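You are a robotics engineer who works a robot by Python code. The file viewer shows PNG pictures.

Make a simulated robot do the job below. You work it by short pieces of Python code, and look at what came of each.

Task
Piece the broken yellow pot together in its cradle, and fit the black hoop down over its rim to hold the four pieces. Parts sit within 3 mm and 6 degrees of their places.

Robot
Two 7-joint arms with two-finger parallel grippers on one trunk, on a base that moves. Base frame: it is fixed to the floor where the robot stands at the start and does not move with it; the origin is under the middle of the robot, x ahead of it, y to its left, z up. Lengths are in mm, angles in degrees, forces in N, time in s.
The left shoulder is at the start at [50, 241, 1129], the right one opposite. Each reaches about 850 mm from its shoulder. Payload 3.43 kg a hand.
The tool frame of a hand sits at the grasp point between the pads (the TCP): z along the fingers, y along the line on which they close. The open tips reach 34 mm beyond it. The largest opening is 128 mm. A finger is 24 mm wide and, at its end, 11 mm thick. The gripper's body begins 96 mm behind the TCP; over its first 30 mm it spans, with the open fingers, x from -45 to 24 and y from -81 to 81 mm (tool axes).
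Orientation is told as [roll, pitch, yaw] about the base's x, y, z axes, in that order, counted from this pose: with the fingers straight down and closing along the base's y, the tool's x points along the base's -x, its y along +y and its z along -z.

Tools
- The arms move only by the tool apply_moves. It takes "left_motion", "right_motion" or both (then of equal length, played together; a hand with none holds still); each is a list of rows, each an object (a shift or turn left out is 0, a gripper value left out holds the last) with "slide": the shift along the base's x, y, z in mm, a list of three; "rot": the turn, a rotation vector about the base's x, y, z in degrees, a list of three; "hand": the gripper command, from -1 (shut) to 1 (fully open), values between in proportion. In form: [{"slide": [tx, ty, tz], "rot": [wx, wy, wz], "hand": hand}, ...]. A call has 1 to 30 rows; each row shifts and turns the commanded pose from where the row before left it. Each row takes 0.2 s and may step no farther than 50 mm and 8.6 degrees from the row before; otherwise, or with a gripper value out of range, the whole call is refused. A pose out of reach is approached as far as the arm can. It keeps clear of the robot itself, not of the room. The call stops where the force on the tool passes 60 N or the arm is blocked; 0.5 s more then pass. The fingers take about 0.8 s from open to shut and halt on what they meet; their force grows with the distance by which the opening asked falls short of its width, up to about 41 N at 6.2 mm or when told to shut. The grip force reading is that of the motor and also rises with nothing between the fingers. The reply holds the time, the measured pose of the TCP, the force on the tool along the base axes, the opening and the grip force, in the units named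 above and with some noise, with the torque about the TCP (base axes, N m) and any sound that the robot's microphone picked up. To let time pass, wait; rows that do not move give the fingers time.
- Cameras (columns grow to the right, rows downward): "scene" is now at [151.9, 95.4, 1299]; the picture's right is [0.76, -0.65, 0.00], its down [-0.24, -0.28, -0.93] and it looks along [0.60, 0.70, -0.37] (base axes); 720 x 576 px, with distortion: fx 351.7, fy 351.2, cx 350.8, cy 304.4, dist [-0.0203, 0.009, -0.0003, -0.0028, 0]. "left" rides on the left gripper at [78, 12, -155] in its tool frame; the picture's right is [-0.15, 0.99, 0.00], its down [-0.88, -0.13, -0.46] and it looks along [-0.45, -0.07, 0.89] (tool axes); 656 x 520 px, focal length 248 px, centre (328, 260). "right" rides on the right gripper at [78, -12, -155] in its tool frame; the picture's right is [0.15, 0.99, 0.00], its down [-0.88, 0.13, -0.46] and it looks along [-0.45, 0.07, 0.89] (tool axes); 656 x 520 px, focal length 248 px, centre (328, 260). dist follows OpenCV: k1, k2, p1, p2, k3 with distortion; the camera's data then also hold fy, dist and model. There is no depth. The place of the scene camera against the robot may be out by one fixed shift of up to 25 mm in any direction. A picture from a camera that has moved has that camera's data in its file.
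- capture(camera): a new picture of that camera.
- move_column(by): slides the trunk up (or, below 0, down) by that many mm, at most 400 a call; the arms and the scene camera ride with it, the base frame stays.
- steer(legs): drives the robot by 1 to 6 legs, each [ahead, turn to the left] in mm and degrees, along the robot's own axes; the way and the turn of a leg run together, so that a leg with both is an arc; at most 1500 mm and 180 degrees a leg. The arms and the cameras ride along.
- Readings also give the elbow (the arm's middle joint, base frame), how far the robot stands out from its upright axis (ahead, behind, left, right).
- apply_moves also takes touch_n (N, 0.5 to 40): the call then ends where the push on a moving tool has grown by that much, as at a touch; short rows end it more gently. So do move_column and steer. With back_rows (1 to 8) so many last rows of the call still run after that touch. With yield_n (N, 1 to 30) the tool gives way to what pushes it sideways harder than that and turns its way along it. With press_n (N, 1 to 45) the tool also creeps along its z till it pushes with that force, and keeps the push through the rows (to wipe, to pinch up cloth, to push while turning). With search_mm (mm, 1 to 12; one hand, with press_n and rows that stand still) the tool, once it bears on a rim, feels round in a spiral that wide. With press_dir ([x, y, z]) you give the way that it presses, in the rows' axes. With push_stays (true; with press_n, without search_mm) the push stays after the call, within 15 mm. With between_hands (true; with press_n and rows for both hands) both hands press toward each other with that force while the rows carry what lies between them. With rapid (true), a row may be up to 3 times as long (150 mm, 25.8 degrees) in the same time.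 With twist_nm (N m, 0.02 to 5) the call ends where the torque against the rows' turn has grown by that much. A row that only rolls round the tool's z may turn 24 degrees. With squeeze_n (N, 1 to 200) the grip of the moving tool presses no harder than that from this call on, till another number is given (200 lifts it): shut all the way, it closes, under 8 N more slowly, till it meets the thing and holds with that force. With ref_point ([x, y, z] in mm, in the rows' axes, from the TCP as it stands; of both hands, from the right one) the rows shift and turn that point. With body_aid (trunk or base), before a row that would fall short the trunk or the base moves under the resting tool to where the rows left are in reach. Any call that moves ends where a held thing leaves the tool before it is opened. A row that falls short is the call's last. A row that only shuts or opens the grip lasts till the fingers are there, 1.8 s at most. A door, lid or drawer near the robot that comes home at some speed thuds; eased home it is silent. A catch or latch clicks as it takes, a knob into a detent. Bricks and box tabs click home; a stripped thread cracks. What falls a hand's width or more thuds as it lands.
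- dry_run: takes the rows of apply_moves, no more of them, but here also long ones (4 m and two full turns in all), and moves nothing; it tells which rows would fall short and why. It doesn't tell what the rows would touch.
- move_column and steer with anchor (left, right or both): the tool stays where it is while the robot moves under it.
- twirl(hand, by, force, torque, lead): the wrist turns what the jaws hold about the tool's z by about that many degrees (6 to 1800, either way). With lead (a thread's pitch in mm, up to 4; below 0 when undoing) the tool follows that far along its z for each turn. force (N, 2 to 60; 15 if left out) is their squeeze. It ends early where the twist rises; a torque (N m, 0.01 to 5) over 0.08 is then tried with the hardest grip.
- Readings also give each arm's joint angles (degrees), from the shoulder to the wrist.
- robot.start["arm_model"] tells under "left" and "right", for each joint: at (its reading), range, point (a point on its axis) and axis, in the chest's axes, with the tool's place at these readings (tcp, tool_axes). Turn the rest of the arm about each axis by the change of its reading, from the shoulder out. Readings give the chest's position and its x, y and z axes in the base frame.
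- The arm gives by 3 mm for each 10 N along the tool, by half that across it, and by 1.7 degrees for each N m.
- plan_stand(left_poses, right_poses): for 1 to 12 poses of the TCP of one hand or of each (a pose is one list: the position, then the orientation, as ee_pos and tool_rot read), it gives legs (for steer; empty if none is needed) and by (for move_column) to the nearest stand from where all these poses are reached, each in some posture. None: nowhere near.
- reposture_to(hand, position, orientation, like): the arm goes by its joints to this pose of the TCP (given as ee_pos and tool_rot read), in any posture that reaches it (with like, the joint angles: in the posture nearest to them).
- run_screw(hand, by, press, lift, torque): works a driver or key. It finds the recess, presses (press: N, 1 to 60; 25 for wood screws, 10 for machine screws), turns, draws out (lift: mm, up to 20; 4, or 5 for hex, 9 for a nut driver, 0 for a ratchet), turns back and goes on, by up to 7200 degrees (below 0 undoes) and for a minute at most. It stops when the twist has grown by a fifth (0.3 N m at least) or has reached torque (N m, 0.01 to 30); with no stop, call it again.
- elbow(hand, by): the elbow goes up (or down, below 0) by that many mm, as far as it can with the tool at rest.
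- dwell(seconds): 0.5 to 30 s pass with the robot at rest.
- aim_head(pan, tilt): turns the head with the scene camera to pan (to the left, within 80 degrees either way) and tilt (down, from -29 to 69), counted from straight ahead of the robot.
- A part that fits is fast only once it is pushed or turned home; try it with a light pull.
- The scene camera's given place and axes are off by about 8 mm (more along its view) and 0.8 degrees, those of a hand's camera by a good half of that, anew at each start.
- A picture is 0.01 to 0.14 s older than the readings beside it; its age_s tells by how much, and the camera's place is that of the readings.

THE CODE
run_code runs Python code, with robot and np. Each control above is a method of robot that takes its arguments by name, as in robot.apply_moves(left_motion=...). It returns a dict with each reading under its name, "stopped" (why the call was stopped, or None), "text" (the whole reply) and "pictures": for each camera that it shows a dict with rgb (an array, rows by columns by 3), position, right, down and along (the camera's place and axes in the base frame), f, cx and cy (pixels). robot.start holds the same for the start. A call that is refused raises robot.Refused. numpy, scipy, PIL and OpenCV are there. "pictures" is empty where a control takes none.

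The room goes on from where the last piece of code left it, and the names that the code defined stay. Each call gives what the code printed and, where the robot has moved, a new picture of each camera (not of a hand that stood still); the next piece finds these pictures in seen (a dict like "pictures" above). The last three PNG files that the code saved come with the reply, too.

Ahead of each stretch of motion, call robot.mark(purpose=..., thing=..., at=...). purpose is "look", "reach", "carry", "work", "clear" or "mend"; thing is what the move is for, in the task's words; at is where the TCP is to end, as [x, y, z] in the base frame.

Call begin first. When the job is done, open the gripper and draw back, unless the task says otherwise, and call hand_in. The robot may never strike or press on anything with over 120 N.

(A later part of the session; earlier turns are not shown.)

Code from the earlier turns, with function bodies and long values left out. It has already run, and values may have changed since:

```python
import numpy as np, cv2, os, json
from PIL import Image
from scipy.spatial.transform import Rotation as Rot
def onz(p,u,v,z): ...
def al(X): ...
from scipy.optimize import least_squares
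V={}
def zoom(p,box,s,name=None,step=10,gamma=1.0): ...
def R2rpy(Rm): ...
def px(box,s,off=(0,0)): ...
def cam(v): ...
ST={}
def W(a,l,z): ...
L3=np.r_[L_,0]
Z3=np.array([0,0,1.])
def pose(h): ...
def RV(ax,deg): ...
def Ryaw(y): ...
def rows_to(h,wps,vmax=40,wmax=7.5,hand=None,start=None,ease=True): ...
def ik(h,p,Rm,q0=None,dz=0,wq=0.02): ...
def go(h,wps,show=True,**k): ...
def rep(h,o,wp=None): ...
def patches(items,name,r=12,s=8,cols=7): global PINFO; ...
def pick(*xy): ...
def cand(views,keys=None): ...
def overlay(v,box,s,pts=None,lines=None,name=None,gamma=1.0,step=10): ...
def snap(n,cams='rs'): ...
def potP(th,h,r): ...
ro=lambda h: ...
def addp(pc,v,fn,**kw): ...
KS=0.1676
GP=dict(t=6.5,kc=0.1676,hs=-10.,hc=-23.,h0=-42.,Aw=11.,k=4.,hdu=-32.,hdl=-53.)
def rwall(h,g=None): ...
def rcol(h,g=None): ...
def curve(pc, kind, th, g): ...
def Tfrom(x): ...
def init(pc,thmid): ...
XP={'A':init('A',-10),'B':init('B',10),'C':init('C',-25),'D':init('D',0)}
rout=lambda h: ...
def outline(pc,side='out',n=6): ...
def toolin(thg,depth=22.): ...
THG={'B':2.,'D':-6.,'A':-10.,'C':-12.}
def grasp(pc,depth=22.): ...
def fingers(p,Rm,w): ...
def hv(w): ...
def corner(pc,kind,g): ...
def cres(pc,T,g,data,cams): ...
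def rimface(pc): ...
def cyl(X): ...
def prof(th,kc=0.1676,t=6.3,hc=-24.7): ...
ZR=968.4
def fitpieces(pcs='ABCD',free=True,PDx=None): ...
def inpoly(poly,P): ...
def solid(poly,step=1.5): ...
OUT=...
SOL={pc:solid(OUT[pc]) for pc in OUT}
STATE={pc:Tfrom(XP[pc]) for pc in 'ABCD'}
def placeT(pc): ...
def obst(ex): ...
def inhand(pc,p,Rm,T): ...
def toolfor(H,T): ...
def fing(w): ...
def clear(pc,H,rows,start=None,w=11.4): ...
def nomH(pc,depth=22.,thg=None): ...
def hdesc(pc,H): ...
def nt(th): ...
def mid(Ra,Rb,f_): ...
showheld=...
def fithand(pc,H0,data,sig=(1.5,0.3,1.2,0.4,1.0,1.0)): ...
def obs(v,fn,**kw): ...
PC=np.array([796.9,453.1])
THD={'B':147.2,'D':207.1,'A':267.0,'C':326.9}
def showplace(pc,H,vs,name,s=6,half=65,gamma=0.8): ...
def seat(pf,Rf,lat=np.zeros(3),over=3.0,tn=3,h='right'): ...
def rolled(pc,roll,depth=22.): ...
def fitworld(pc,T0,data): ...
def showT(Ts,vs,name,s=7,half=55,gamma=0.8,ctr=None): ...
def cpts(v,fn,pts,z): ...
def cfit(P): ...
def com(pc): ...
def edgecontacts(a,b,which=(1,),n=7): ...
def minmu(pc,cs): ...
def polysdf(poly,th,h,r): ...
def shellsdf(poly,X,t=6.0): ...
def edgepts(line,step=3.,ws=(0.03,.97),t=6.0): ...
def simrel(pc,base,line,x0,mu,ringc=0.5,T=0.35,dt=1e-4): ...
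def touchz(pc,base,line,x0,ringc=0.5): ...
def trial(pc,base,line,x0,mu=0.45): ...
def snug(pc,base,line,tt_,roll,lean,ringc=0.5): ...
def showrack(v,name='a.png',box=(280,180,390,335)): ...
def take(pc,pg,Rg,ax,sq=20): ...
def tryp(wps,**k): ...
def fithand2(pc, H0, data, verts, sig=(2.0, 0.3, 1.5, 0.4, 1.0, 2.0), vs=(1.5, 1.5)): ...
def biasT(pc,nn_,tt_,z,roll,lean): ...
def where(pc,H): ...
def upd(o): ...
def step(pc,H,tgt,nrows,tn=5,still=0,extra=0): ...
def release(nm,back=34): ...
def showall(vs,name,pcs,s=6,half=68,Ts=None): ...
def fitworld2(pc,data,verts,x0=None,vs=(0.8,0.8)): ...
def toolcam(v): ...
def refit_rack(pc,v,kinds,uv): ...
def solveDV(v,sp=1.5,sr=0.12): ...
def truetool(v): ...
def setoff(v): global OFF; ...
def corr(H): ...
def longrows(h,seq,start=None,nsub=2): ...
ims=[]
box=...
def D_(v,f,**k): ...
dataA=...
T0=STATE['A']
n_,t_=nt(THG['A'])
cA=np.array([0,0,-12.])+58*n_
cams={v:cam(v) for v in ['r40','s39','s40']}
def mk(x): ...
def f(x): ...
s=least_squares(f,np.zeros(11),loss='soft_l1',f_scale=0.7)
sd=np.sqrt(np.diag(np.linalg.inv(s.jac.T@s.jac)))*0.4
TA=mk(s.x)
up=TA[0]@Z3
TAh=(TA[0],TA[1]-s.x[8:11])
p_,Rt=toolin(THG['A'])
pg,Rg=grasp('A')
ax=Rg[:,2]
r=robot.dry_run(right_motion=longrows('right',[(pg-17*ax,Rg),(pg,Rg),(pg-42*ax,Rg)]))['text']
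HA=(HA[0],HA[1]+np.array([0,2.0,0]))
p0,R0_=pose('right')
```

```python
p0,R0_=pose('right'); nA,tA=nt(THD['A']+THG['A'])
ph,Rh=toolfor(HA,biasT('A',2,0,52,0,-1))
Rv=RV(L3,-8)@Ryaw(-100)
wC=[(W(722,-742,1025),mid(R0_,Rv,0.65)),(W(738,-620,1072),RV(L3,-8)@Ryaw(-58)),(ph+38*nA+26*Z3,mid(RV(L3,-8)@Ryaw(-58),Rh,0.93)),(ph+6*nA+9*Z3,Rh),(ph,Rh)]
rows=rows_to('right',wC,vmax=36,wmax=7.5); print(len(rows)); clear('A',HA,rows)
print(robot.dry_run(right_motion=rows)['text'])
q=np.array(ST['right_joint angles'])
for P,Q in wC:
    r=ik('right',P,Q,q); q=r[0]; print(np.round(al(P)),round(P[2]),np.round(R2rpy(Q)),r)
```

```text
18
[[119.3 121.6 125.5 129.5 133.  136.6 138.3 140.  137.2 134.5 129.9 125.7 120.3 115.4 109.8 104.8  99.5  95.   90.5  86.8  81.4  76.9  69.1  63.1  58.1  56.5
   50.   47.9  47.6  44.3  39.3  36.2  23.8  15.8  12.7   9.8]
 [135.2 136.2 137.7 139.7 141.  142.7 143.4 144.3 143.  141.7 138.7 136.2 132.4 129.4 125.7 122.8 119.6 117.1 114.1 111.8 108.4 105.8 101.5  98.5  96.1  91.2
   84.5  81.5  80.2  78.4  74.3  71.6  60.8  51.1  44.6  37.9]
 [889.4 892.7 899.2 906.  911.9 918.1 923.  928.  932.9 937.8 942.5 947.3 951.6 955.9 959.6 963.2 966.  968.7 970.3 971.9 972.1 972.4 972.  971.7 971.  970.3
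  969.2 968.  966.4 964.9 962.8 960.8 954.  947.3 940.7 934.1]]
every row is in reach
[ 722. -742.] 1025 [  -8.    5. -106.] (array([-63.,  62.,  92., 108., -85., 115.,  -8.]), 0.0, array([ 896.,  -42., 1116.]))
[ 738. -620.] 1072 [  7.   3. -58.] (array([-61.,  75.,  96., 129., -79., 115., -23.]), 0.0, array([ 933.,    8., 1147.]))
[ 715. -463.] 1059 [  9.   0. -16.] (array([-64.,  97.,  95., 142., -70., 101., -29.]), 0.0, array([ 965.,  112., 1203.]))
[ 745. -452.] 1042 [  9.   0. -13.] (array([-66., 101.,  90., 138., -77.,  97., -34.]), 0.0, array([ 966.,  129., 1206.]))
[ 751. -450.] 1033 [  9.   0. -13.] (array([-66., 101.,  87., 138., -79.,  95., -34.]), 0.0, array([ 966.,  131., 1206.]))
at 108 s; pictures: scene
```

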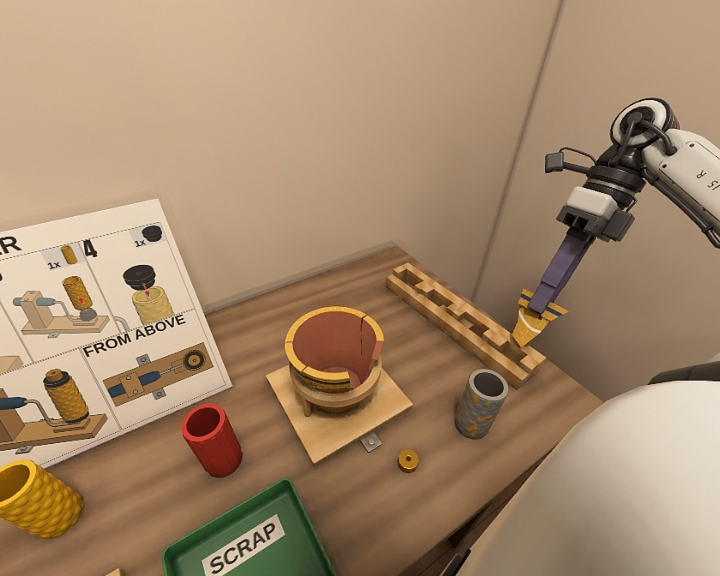

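```python
ph,Rh=toolfor(HA,biasT('A',2,0,58,0,-1))
wC=[(W(722,-742,1025),mid(R0_,Rv,0.65)),(W(738,-620,1072),RV(L3,-8)@Ryaw(-58)),(ph+36*nA+24*Z3,mid(RV(L3,-8)@Ryaw(-58),Rh,0.95)),(ph+14*nA+12*Z3,Rh)]
rows=rows_to('right',wC,vmax=36,wmax=7.5)+rows_to('right',[(ph,Rh)],vmax=9,start=wC[-1],ease=False); print(len(rows)); clear('A',HA,rows)
r=robot.dry_run(right_motion=rows)['text']; print(r)
if r.startswith('every'):
    o=upd(robot.apply_moves(right_motion=rows)); rep('right',o,(ph,Rh)); where('A',HA); snap(43); showheld('A',HA,['r43','s43'],'a.png',half=62); showplace('A',HA,['r43','s43'],'b.png')
```

```text
21
[[119.2 121.4 125.3 129.2 132.6 136.1 138.2 140.3 137.8 135.4 131.2 127.2 122.  117.3 111.8 106.9 101.7  97.2  92.7  88.8  84.5  80.9  73.9  68.2  62.1  58.5
   56.5  49.7  47.1  47.4  42.8  40.7  34.6  30.3  24.   18.6  16.8  15.2  14.1  13.2  12.3  11.3]
 [135.2 136.2 137.6 139.5 140.9 142.5 143.3 144.3 143.2 142.2 139.5 137.1 133.6 130.6 127.  124.1 120.9 118.4 115.5 113.2 110.3 108.  104.2 101.2  98.3  96.8
   90.6  85.1  82.2  82.1  79.6  77.7  73.1  68.3  62.   55.9  53.7  51.6  49.6  47.5  45.2  43.1]
 [889.3 892.5 898.8 905.4 911.2 917.3 922.1 927.  931.8 936.5 941.1 945.8 950.  954.3 958.  961.7 964.6 967.6 969.4 971.3 971.8 972.4 972.3 972.3 972.  971.7
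  971.1 970.6 969.7 968.8 967.6 966.4 964.1 961.7 956.9 952.1 950.1 948.1 946.1 944.1 942.1 940.1]]
every row is in reach
t=113.2 stop=None pos=[ 783.6  390.3 1039. ] rpy=[8.6, 0.5, -12.6] F=[0.1, 0.0, -0.6] T=[0.02, -0.02, 0.01] w=11.2 g=17.1 q=[-49.7, 101.7, 70.9, 137.3, -76.4, 92.7, -35.5] chest=[410.6, 168.8, 1174.2] err=[ 0.553 -1.144  0.079] [-0.102  0.38   0.231]
  | right joints allow a turn about the tool's z of: [210.0, -130.0]
A n,t,z [ 3.1  0.6 58.1] roll,lean,yaw [-0.3 -1.2  0.2] F [-0.   0.1 -0.6]  Tq [0.01 0.02 0.01]
r43 (np.int64(277), np.int64(172), np.int64(381), np.int64(296))
s43 (np.int64(315), np.int64(288), np.int64(419), np.int64(412))
r43 (308, 159, 438, 289)
s43 (269, 286, 399, 416)
at 113 s; pictures: scene, right, a.png, b.png
```

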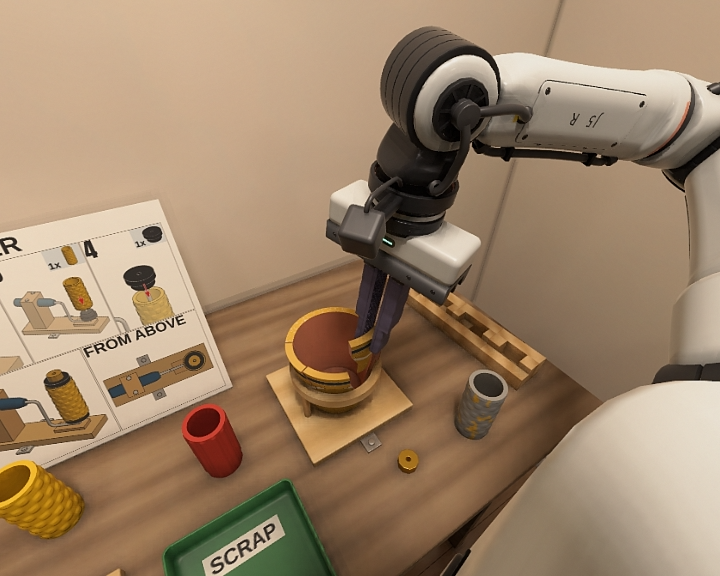

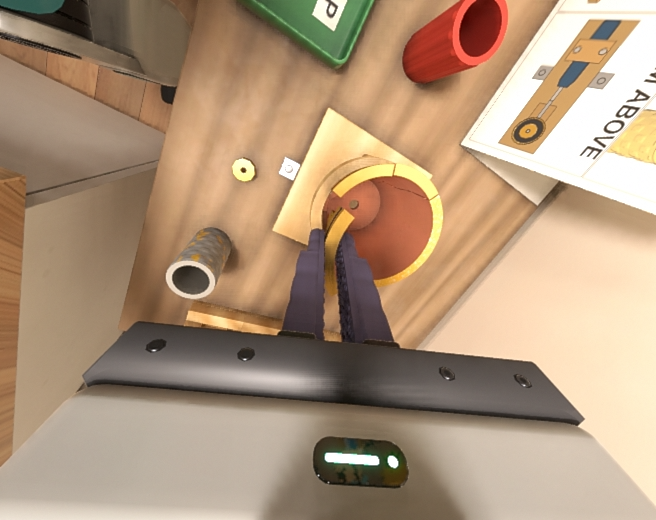

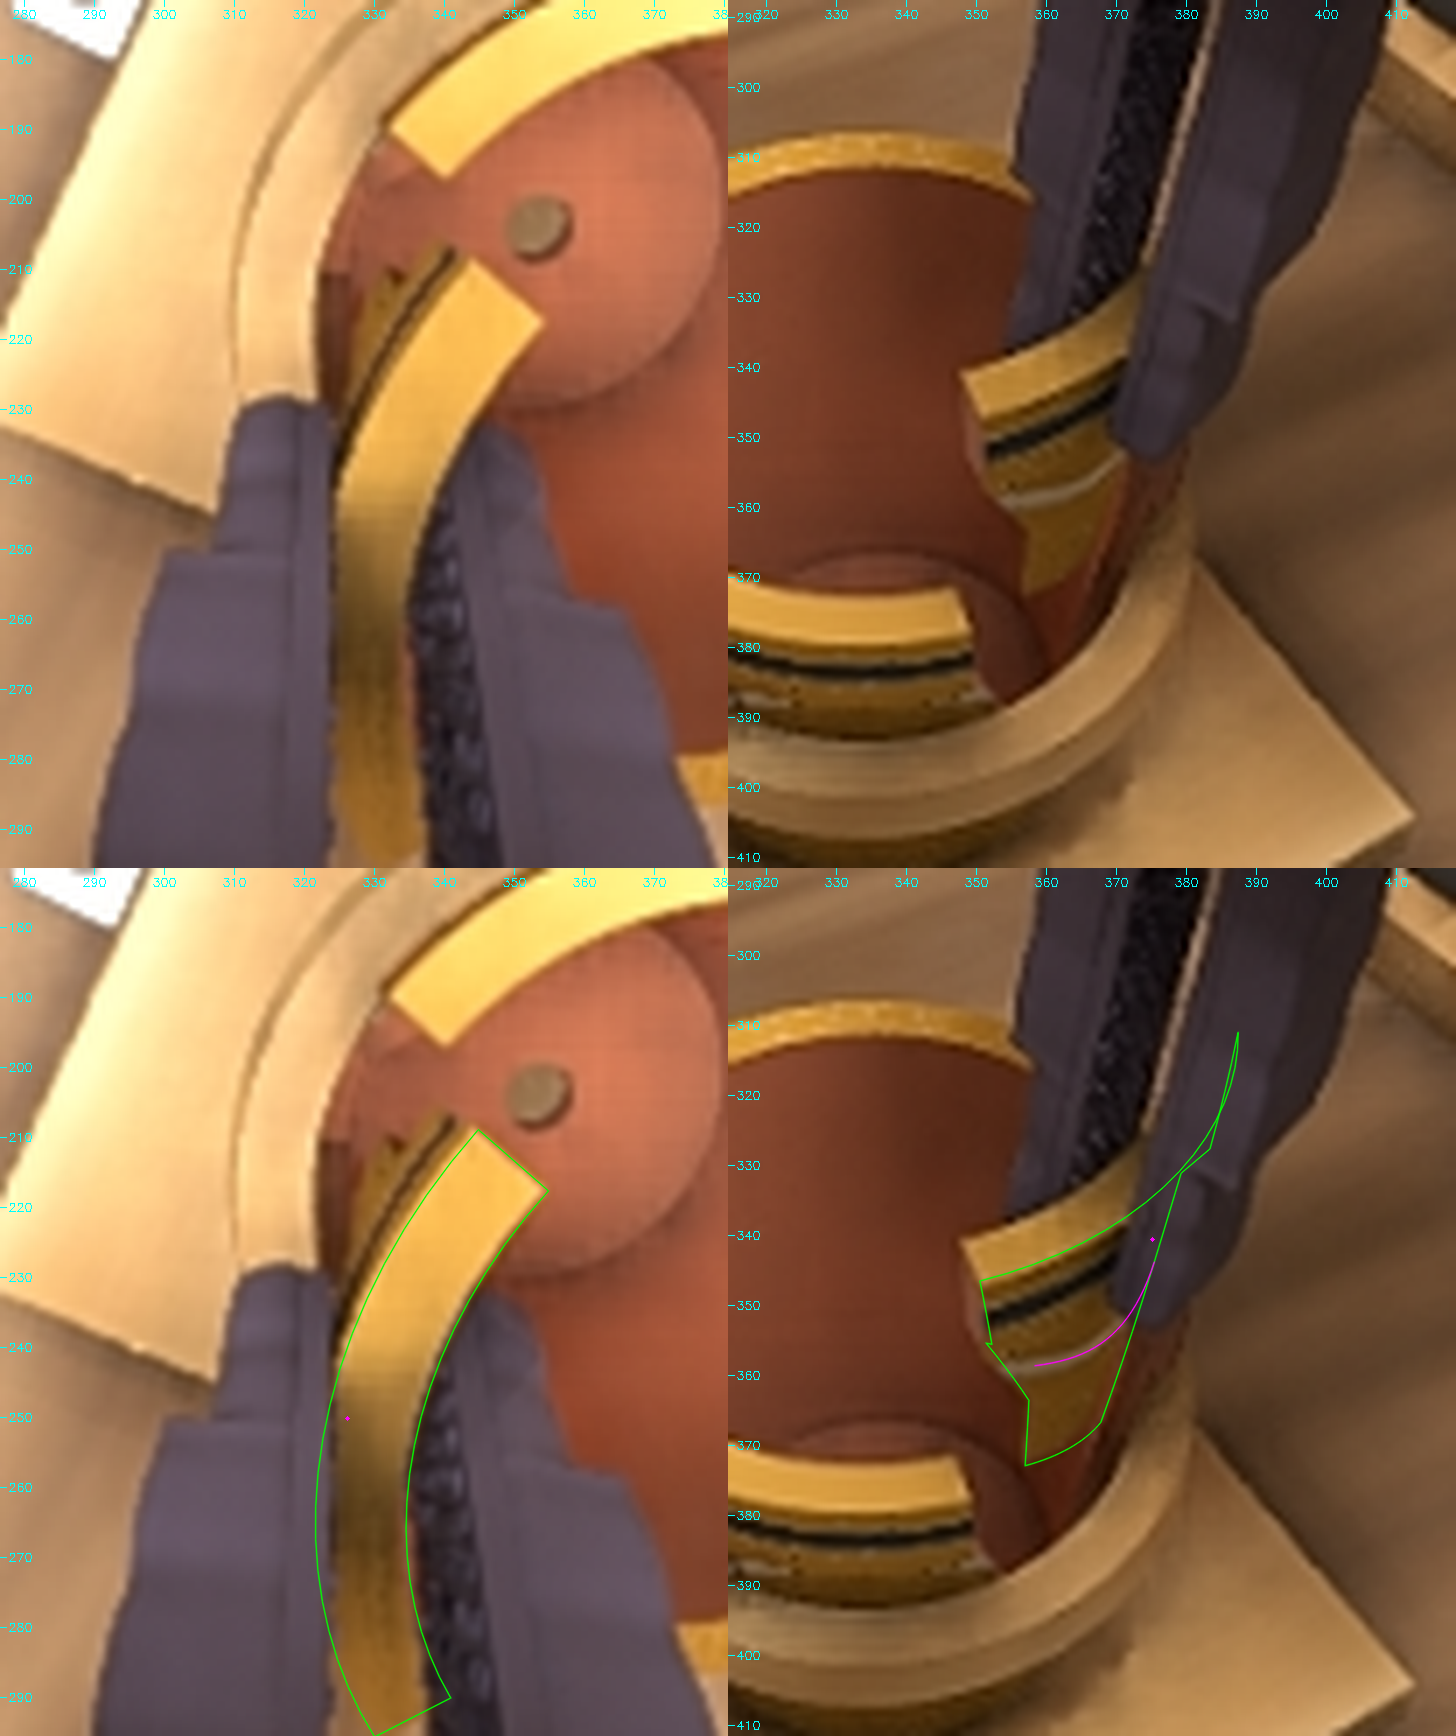

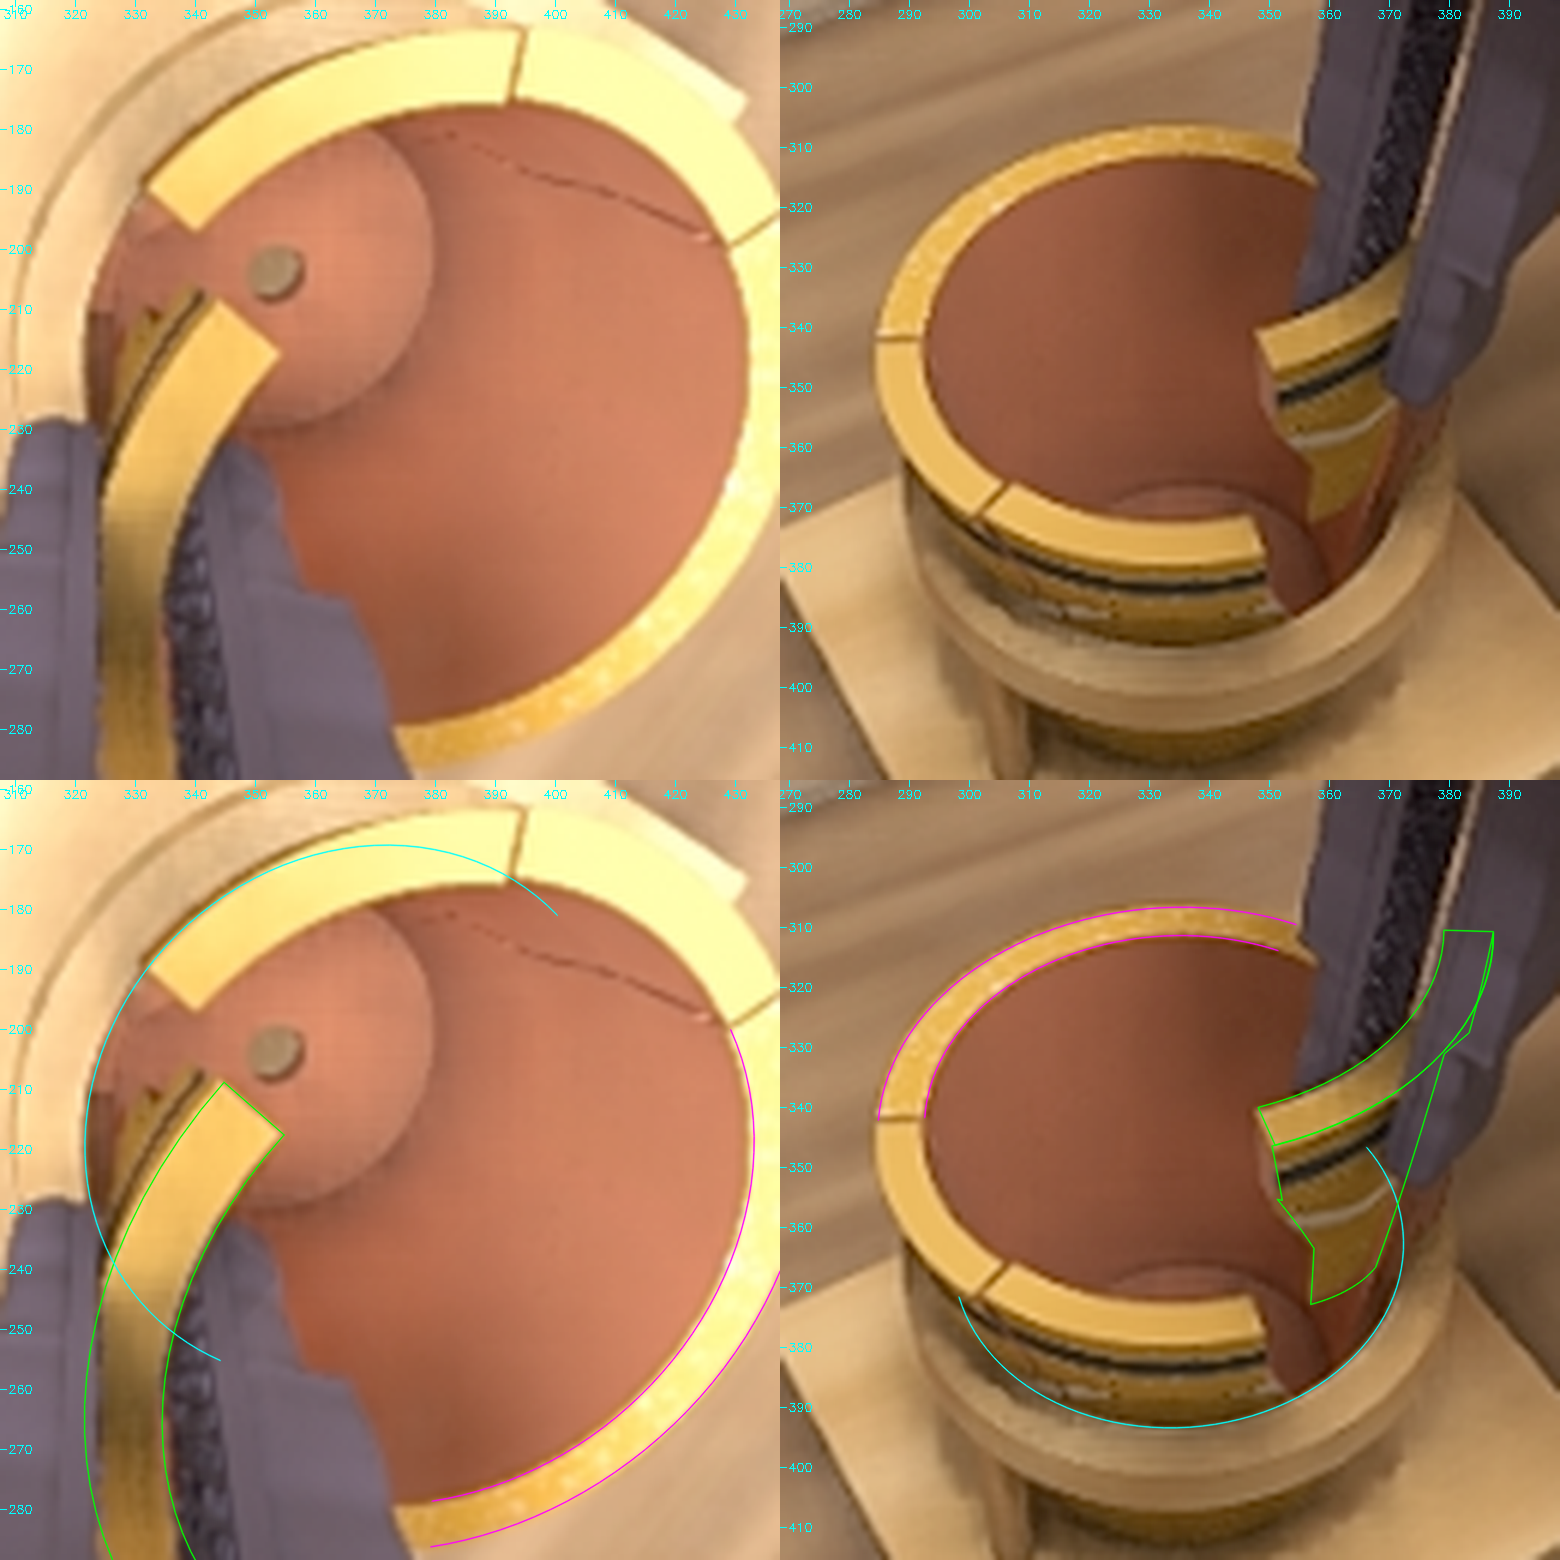

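```python
Image.fromarray(np.hstack([zoom(V['r43'],(315,200,365,305),10),zoom(V['r42'],(315,200,365,305),10),zoom(V['s43'],(340,315,390,420),10,gamma=.8)])).save('a.png')
patches(cand(['r43'],['bFL','bFR','bBL','bBR','brass','screw','lTL','lTR','lBR','lBL','rimLi','rimRi']),'b.png')
```

```text
at 113 s; pictures: a.png, b.png
```

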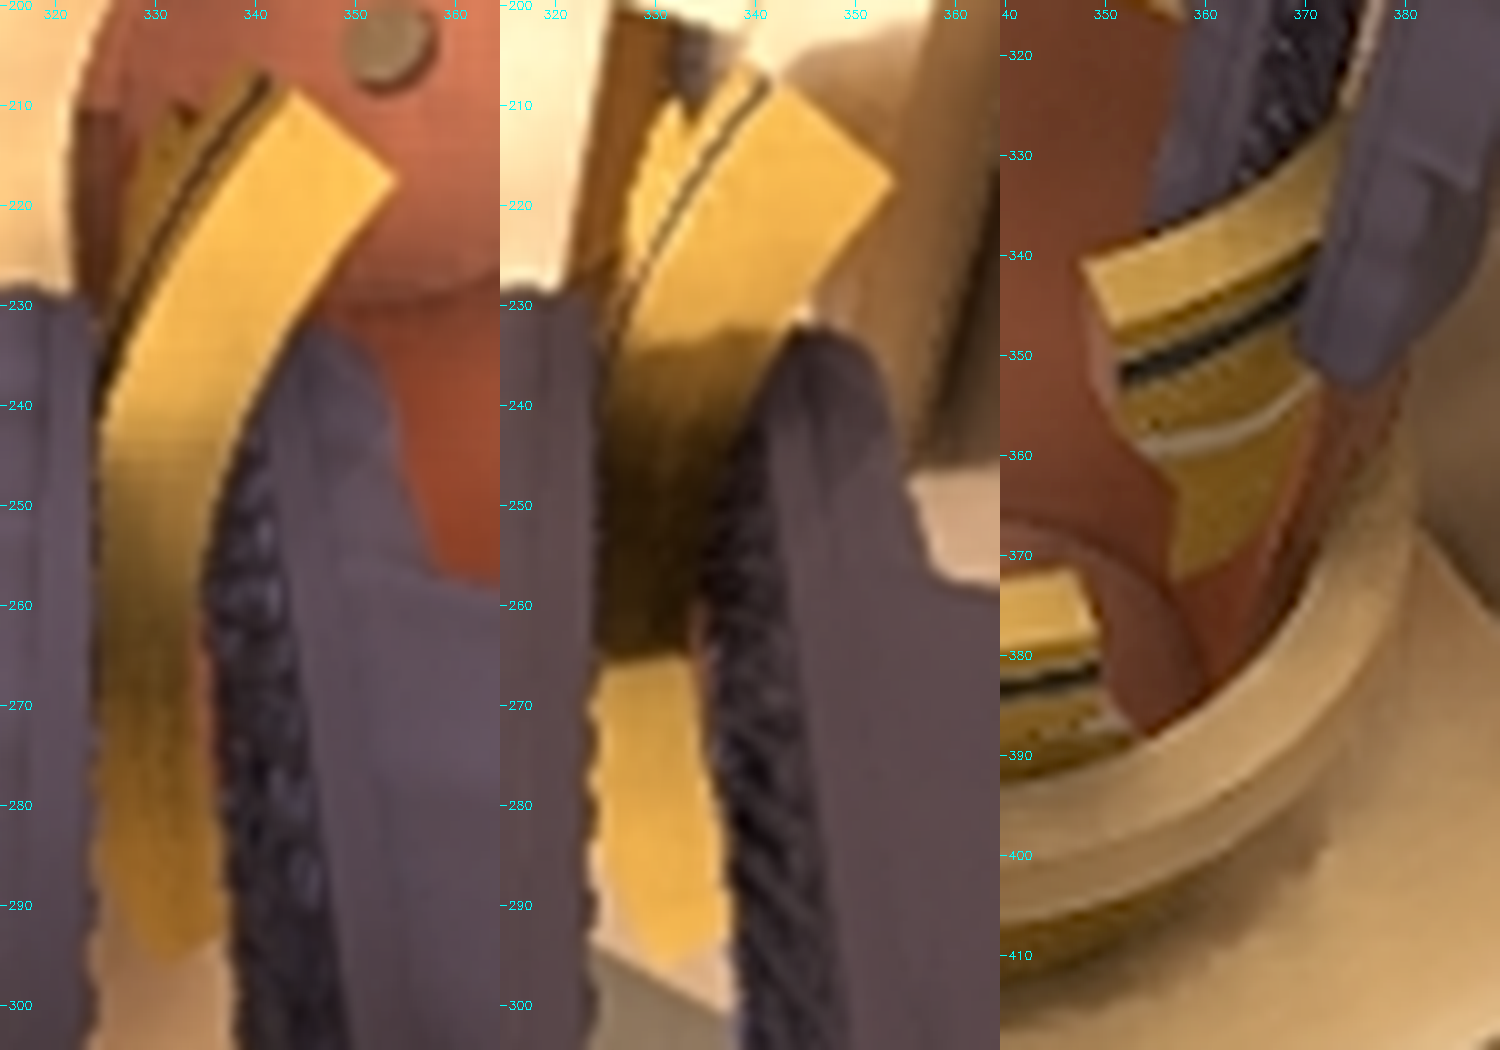

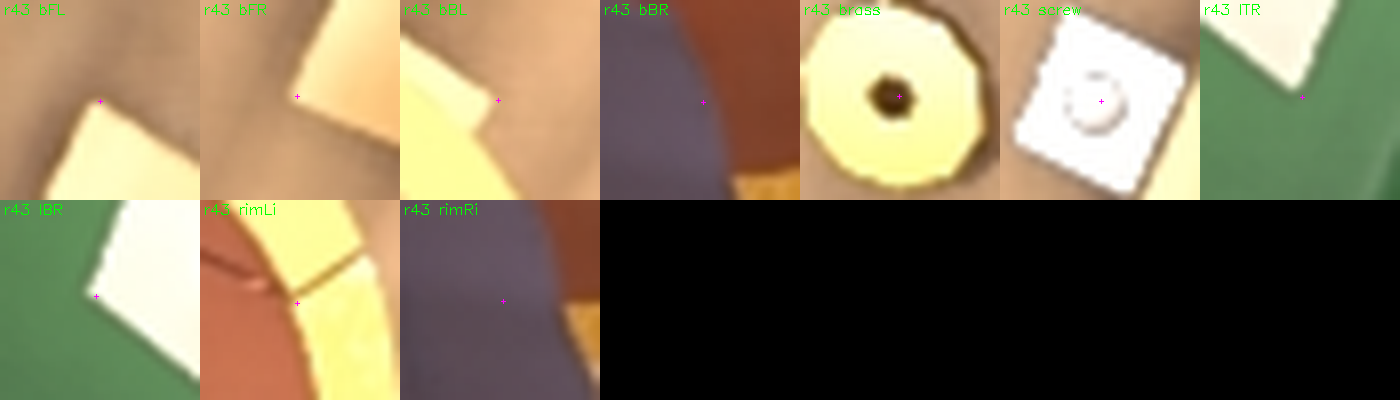

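```python
pick((94,98),(290,96),(498,97),(891,98),(1095,102),(1297,94),(87,294),(293,300))
solveDV('r43'); setoff('r43')
fr=px((315,200),10); fr2=px((315,200),10,(500,0)); fs=px((340,315),10,(1000,0)); f42=px((477,256),7,(728,0))
dA=D_('r43',fr,cL=(291,85),iL=(399,181),cR=(160,968))+D_('r42',fr2,iL=(898,182),cR=(660,970))+D_('s43',fs,iL=(1081,262),cL=(1115,329),stripe=[(1125,378),(1210,343),(1300,298)],white=[(1150,450),(1220,442),(1280,412)])+D_('s42',f42,cL=(1052,228),cR=(1370,387),dot=(1170,434),stripe=[(1040,277),(1100,303),(1222,372),(1315,412)],white=[(1026,400),(1045,440),(1080,485),(1120,516),(1165,531)])
vA=[('s42',3,'o',np.array(f42(975,553))),('s42',4,'o',np.array(f42(1042,640))),('s42',1,'c',np.array(f42(1015,330))),('s42',6,'c',np.array(f42(1248,457))),('s43',3,'o',np.array(fs(1171,586))),('s43',2,'o',np.array(fs(1175,485)))]
HA2=fithand2('A',HA,dA,vA); where('A',HA2); where('A',corr(HA2))
# ends of the gap
f43=px((277,172),7)
for nm,uv in [('Dout',f43(389,129)),('Din',f43(446,181))]: print(nm,cyl(onz(cam('r43'),uv,ZR)))
ims=[]
for v in ['s40','s42']:
    box=(325,300,395,400); ims.append(overlay(v,box,9,lines=[rimface(k)@placeT(k)[0].T+placeT(k)[1] for k in 'DC']+[(outline('A')@placeT('A')[0].T+placeT('A')[1],(255,0,255))],gamma=.8))
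Image.fromarray(np.hstack([zoom(V['s42'],box,9,gamma=.8)]+ims[1:])).save('a.png')
```

```text
r43 DV [ 0.53  0.9  -0.47  0.02  0.05 -0.05] res [-0.   0.1  0.   0.2  0.3  0.2  0.2 -0.2  0.1 -0.1 -0.3 -0.1  0.1 -0.2 -0.4  0.2] tcp offset [ 0.4  0.9 -0.5]
A before [ 0.3  -0.29 -0.35  0.27 -0.18  0.14] after [-0.24 -0.31  1.11  0.18 -0.74 -0.64] +- [0.18 0.15 0.2  0.31 0.34 0.29] rms 0.32
  vertex 1 [-41.  -24.3] abs 226.0
  vertex 2 [-30.3 -49. ] abs 236.7
  vertex 3 [-27.9 -74.4] abs 239.1
  vertex 4 [  0.7 -84. ] abs 267.7
  vertex 6 [ 14.5 -25. ] abs 281.5
A n,t,z [ 2.9  1.2 56.6] roll,lean,yaw [ 0.3 -1.1  0.9] F [-0.   0.1 -0.6]  Tq [0.01 0.02 0.01]
A n,t,z [ 1.9  1.4 56.1] roll,lean,yaw [ 0.3 -1.1  0.9] F [-0.   0.1 -0.6]  Tq [0.01 0.02 0.01]
Traceback (most recent call last):
  File "code100", line 9, in <module>
    for nm,uv in [('Dout',f43(389,129)),('Din',f43(446,181))]: print(nm,cyl(onz(cam('r43'),uv,ZR)))
                                                                            ~~~^^^^^^^^^^^^^^^^^^
TypeError: onz() missing 1 required positional argument: 'z'
at 113 s; pictures: none, as the robot has not moved
```

```python
for nm,uv in [('Dout',f43(389,129)),('Din',f43(446,181))]: print(nm,cyl(onz(cam('r43'),*uv,ZR)))
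ims=[]; box=(325,300,395,400)
for v in ['s42']:
    ims.append(overlay(v,box,11,lines=[rimface(k)@placeT(k)[0].T+placeT(k)[1] for k in 'DC']+[(outline('A')@placeT('A')[0].T+placeT('A')[1],(255,0,255))],gamma=.8))
Image.fromarray(np.hstack([zoom(V['s42'],box,11,gamma=.8)]+ims)).save('a.png')
box=(0,0,150,130)
Image.fromarray(np.hstack([zoom(V['r42'],box,6),overlay('r42',box,6,lines=[rimface(k)@placeT(k)[0].T+placeT(k)[1] for k in 'BDC'])])).save('b.png')
```

```text
Dout [224.4   0.   66. ]
Din [224.5   0.   55.8]
at 113 s; pictures: a.png, b.png
```

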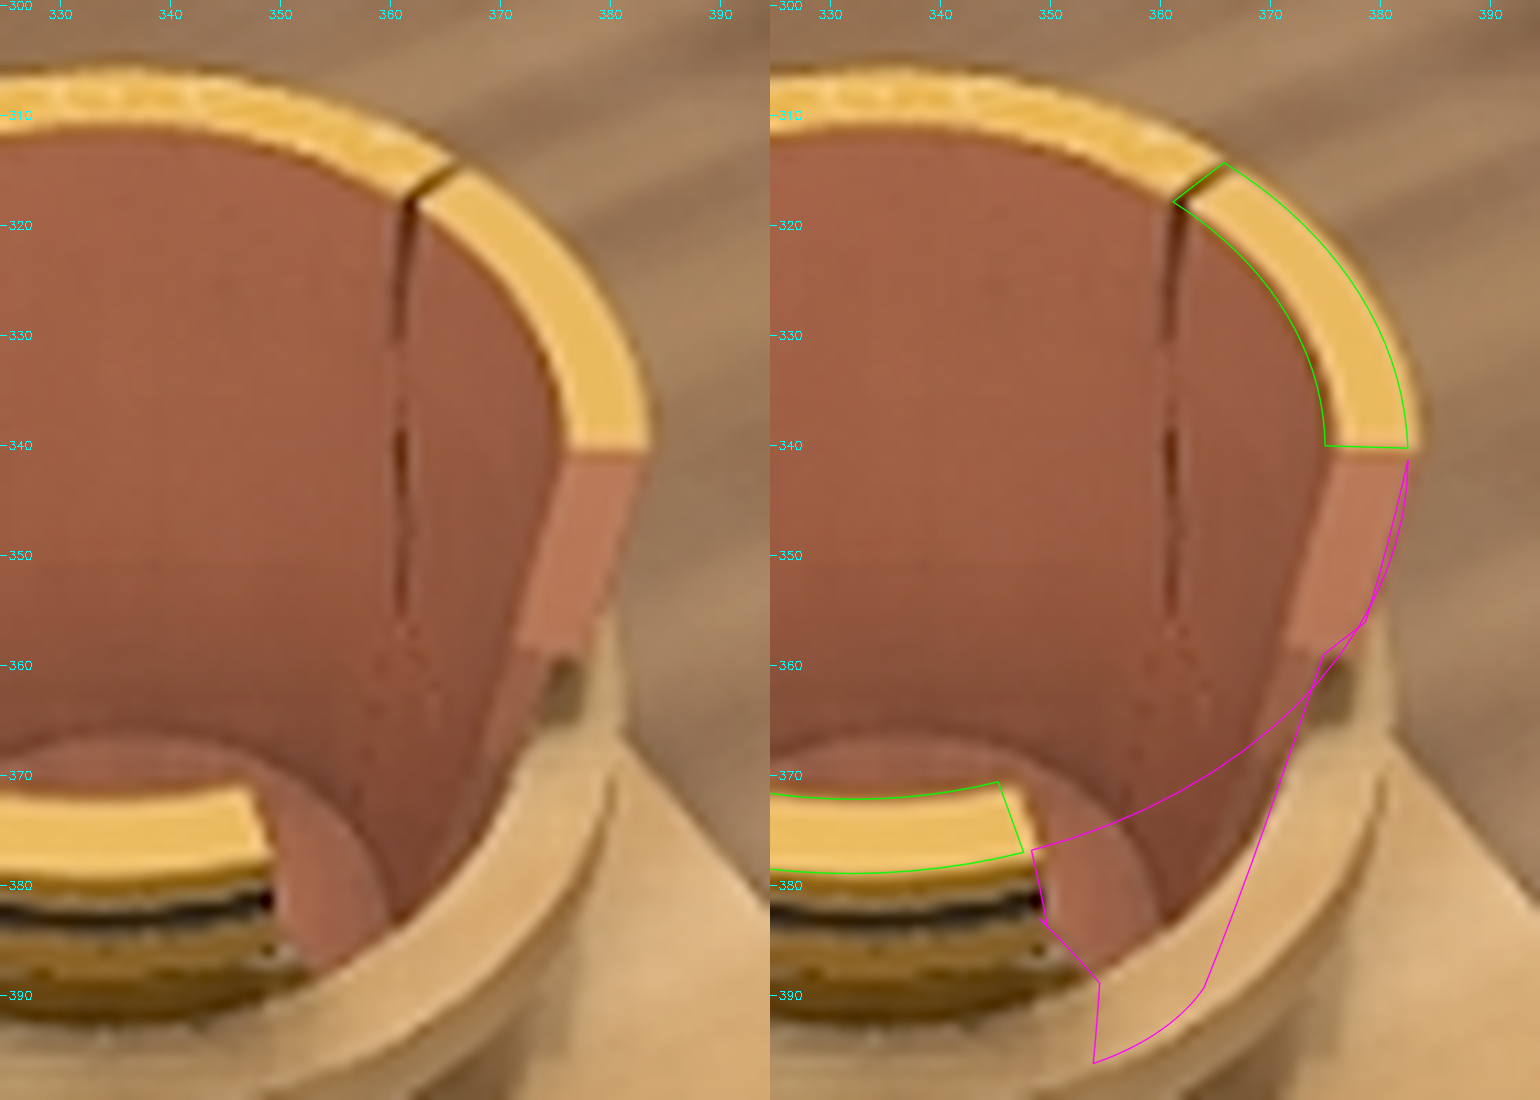

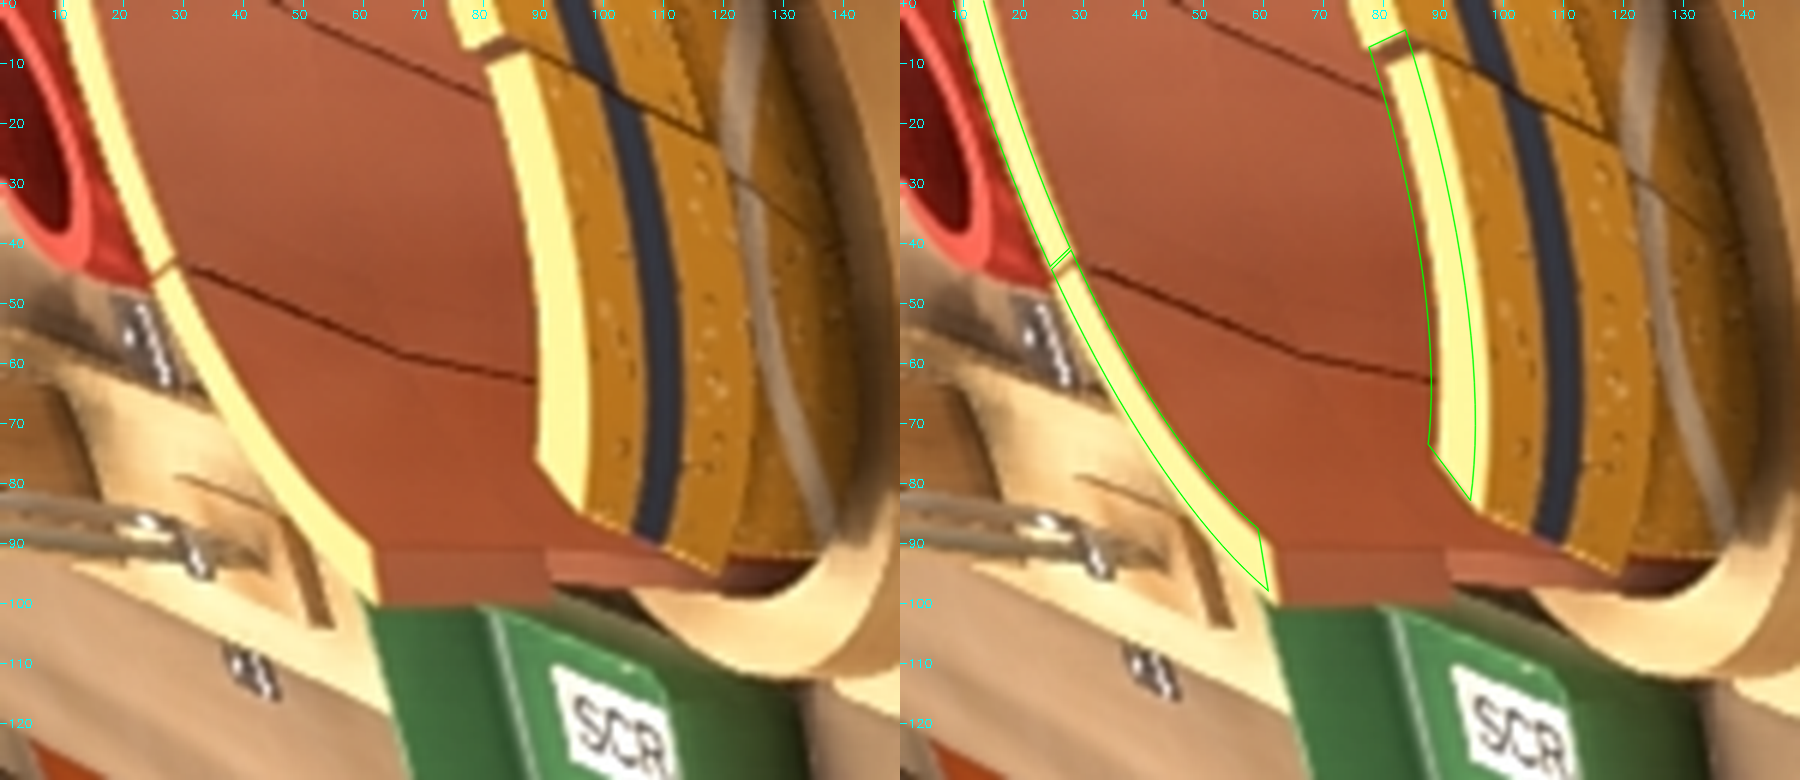

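```python
HA=HA2
STATE['D']=biasT('D',0.2,1.3,0,-0.9,0); STATE['C']=biasT('C',0.9,-0.3,0,0.3,0.9)
for k in 'DC': print(k,[cyl(STATE[k][0]@potP(np.array(float(a)),np.array(0.),np.array(65.5))+STATE[k][1]) for a in(OUT[k][0][0],OUT[k][-1][0])])
def gapsA(T):
    X=edgepts(OUT['A'],1.5)@T[0].T+T[1]; out=[]
    for k in 'DC':
        Xl=(X-STATE[k][1])@STATE[k][0]; out.append(shellsdf(OUT[k],Xl)[0].min())
    Xs=SOL['A']@T[0].T+T[1]; m=(Xs[:,2]<921.2)&(Xs[:,2]>911); 
    rr=np.linalg.norm(Xs[m,:2]-PC,axis=1); out.append((53.85-KS*(921.2-Xs[m,2])-rr).min() if m.any() else 99)
    return np.round(out,1)
for z in (40,30,20,12,8,4,2,0):
    print(z,[gapsA(biasT('A',k*z,0.8,z,-0.5,-0.6)) for k in (0,0.06,0.12)])
```

```text
D [array([170.9,   0.6,  64.8]), array([223.6,  -0.3,  66.1])]
C [array([293.3,  -0.2,  66.6]), array([342. ,   0.1,  66.3])]
40 [array([ 6.6,  5.7, 99. ]), array([ 7.5,  6.1, 99. ]), array([ 8.5,  7.1, 99. ])]
30 [array([4. , 3.1, 4.3]), array([4.2, 3.5, 2.5]), array([4.9, 4.3, 0.7])]
20 [array([1.8, 1.5, 2.7]), array([2. , 2. , 1.5]), array([2.4, 2.3, 0.3])]
12 [array([1.3, 1. , 1.4]), array([1.4, 1.1, 0.7]), array([ 1.6,  1.4, -0. ])]
8 [array([1. , 0.7, 0.7]), array([1.1, 0.8, 0.3]), array([ 1.2,  1. , -0.2])]
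4 [array([ 0.7, -0. ,  0.1]), array([ 0.8, -0. , -0.1]), array([ 0.8,  0. , -0.4])]
2 [array([ 0.5, -0.5, -0.2]), array([ 0.6, -0.5, -0.4]), array([ 0.6, -0.5, -0.5])]
0 [array([ 0.2, -0.9, -0.6]), array([ 0.2, -0.9, -0.6]), array([ 0.2, -0.9, -0.6])]
at 113 s; pictures: none, as the robot has not moved
```

```python
o=step('A',corr(HA),(0.6,0.7,14,-0.4,-0.6),9,tn=3); snap(44)
patches(cand(['r44'],['bFL','bFR','bBL','brass','screw','lTR','lBR','rimLi']),'b.png'); showplace('A',corr(HA),['r44','s44'],'a.png')
```

```text
t 115.3 None
A n,t,z [ 0.2 -1.1 13.5] roll,lean,yaw [ 0.2 -0.6 -0.1] F [-0.1  0.7 -0.7]  Tq [-0.   -0.03  0.04]
r44 (319, 175, 449, 305)
s44 (269, 286, 399, 416)
at 115 s; pictures: scene, right, b.png, a.png
```

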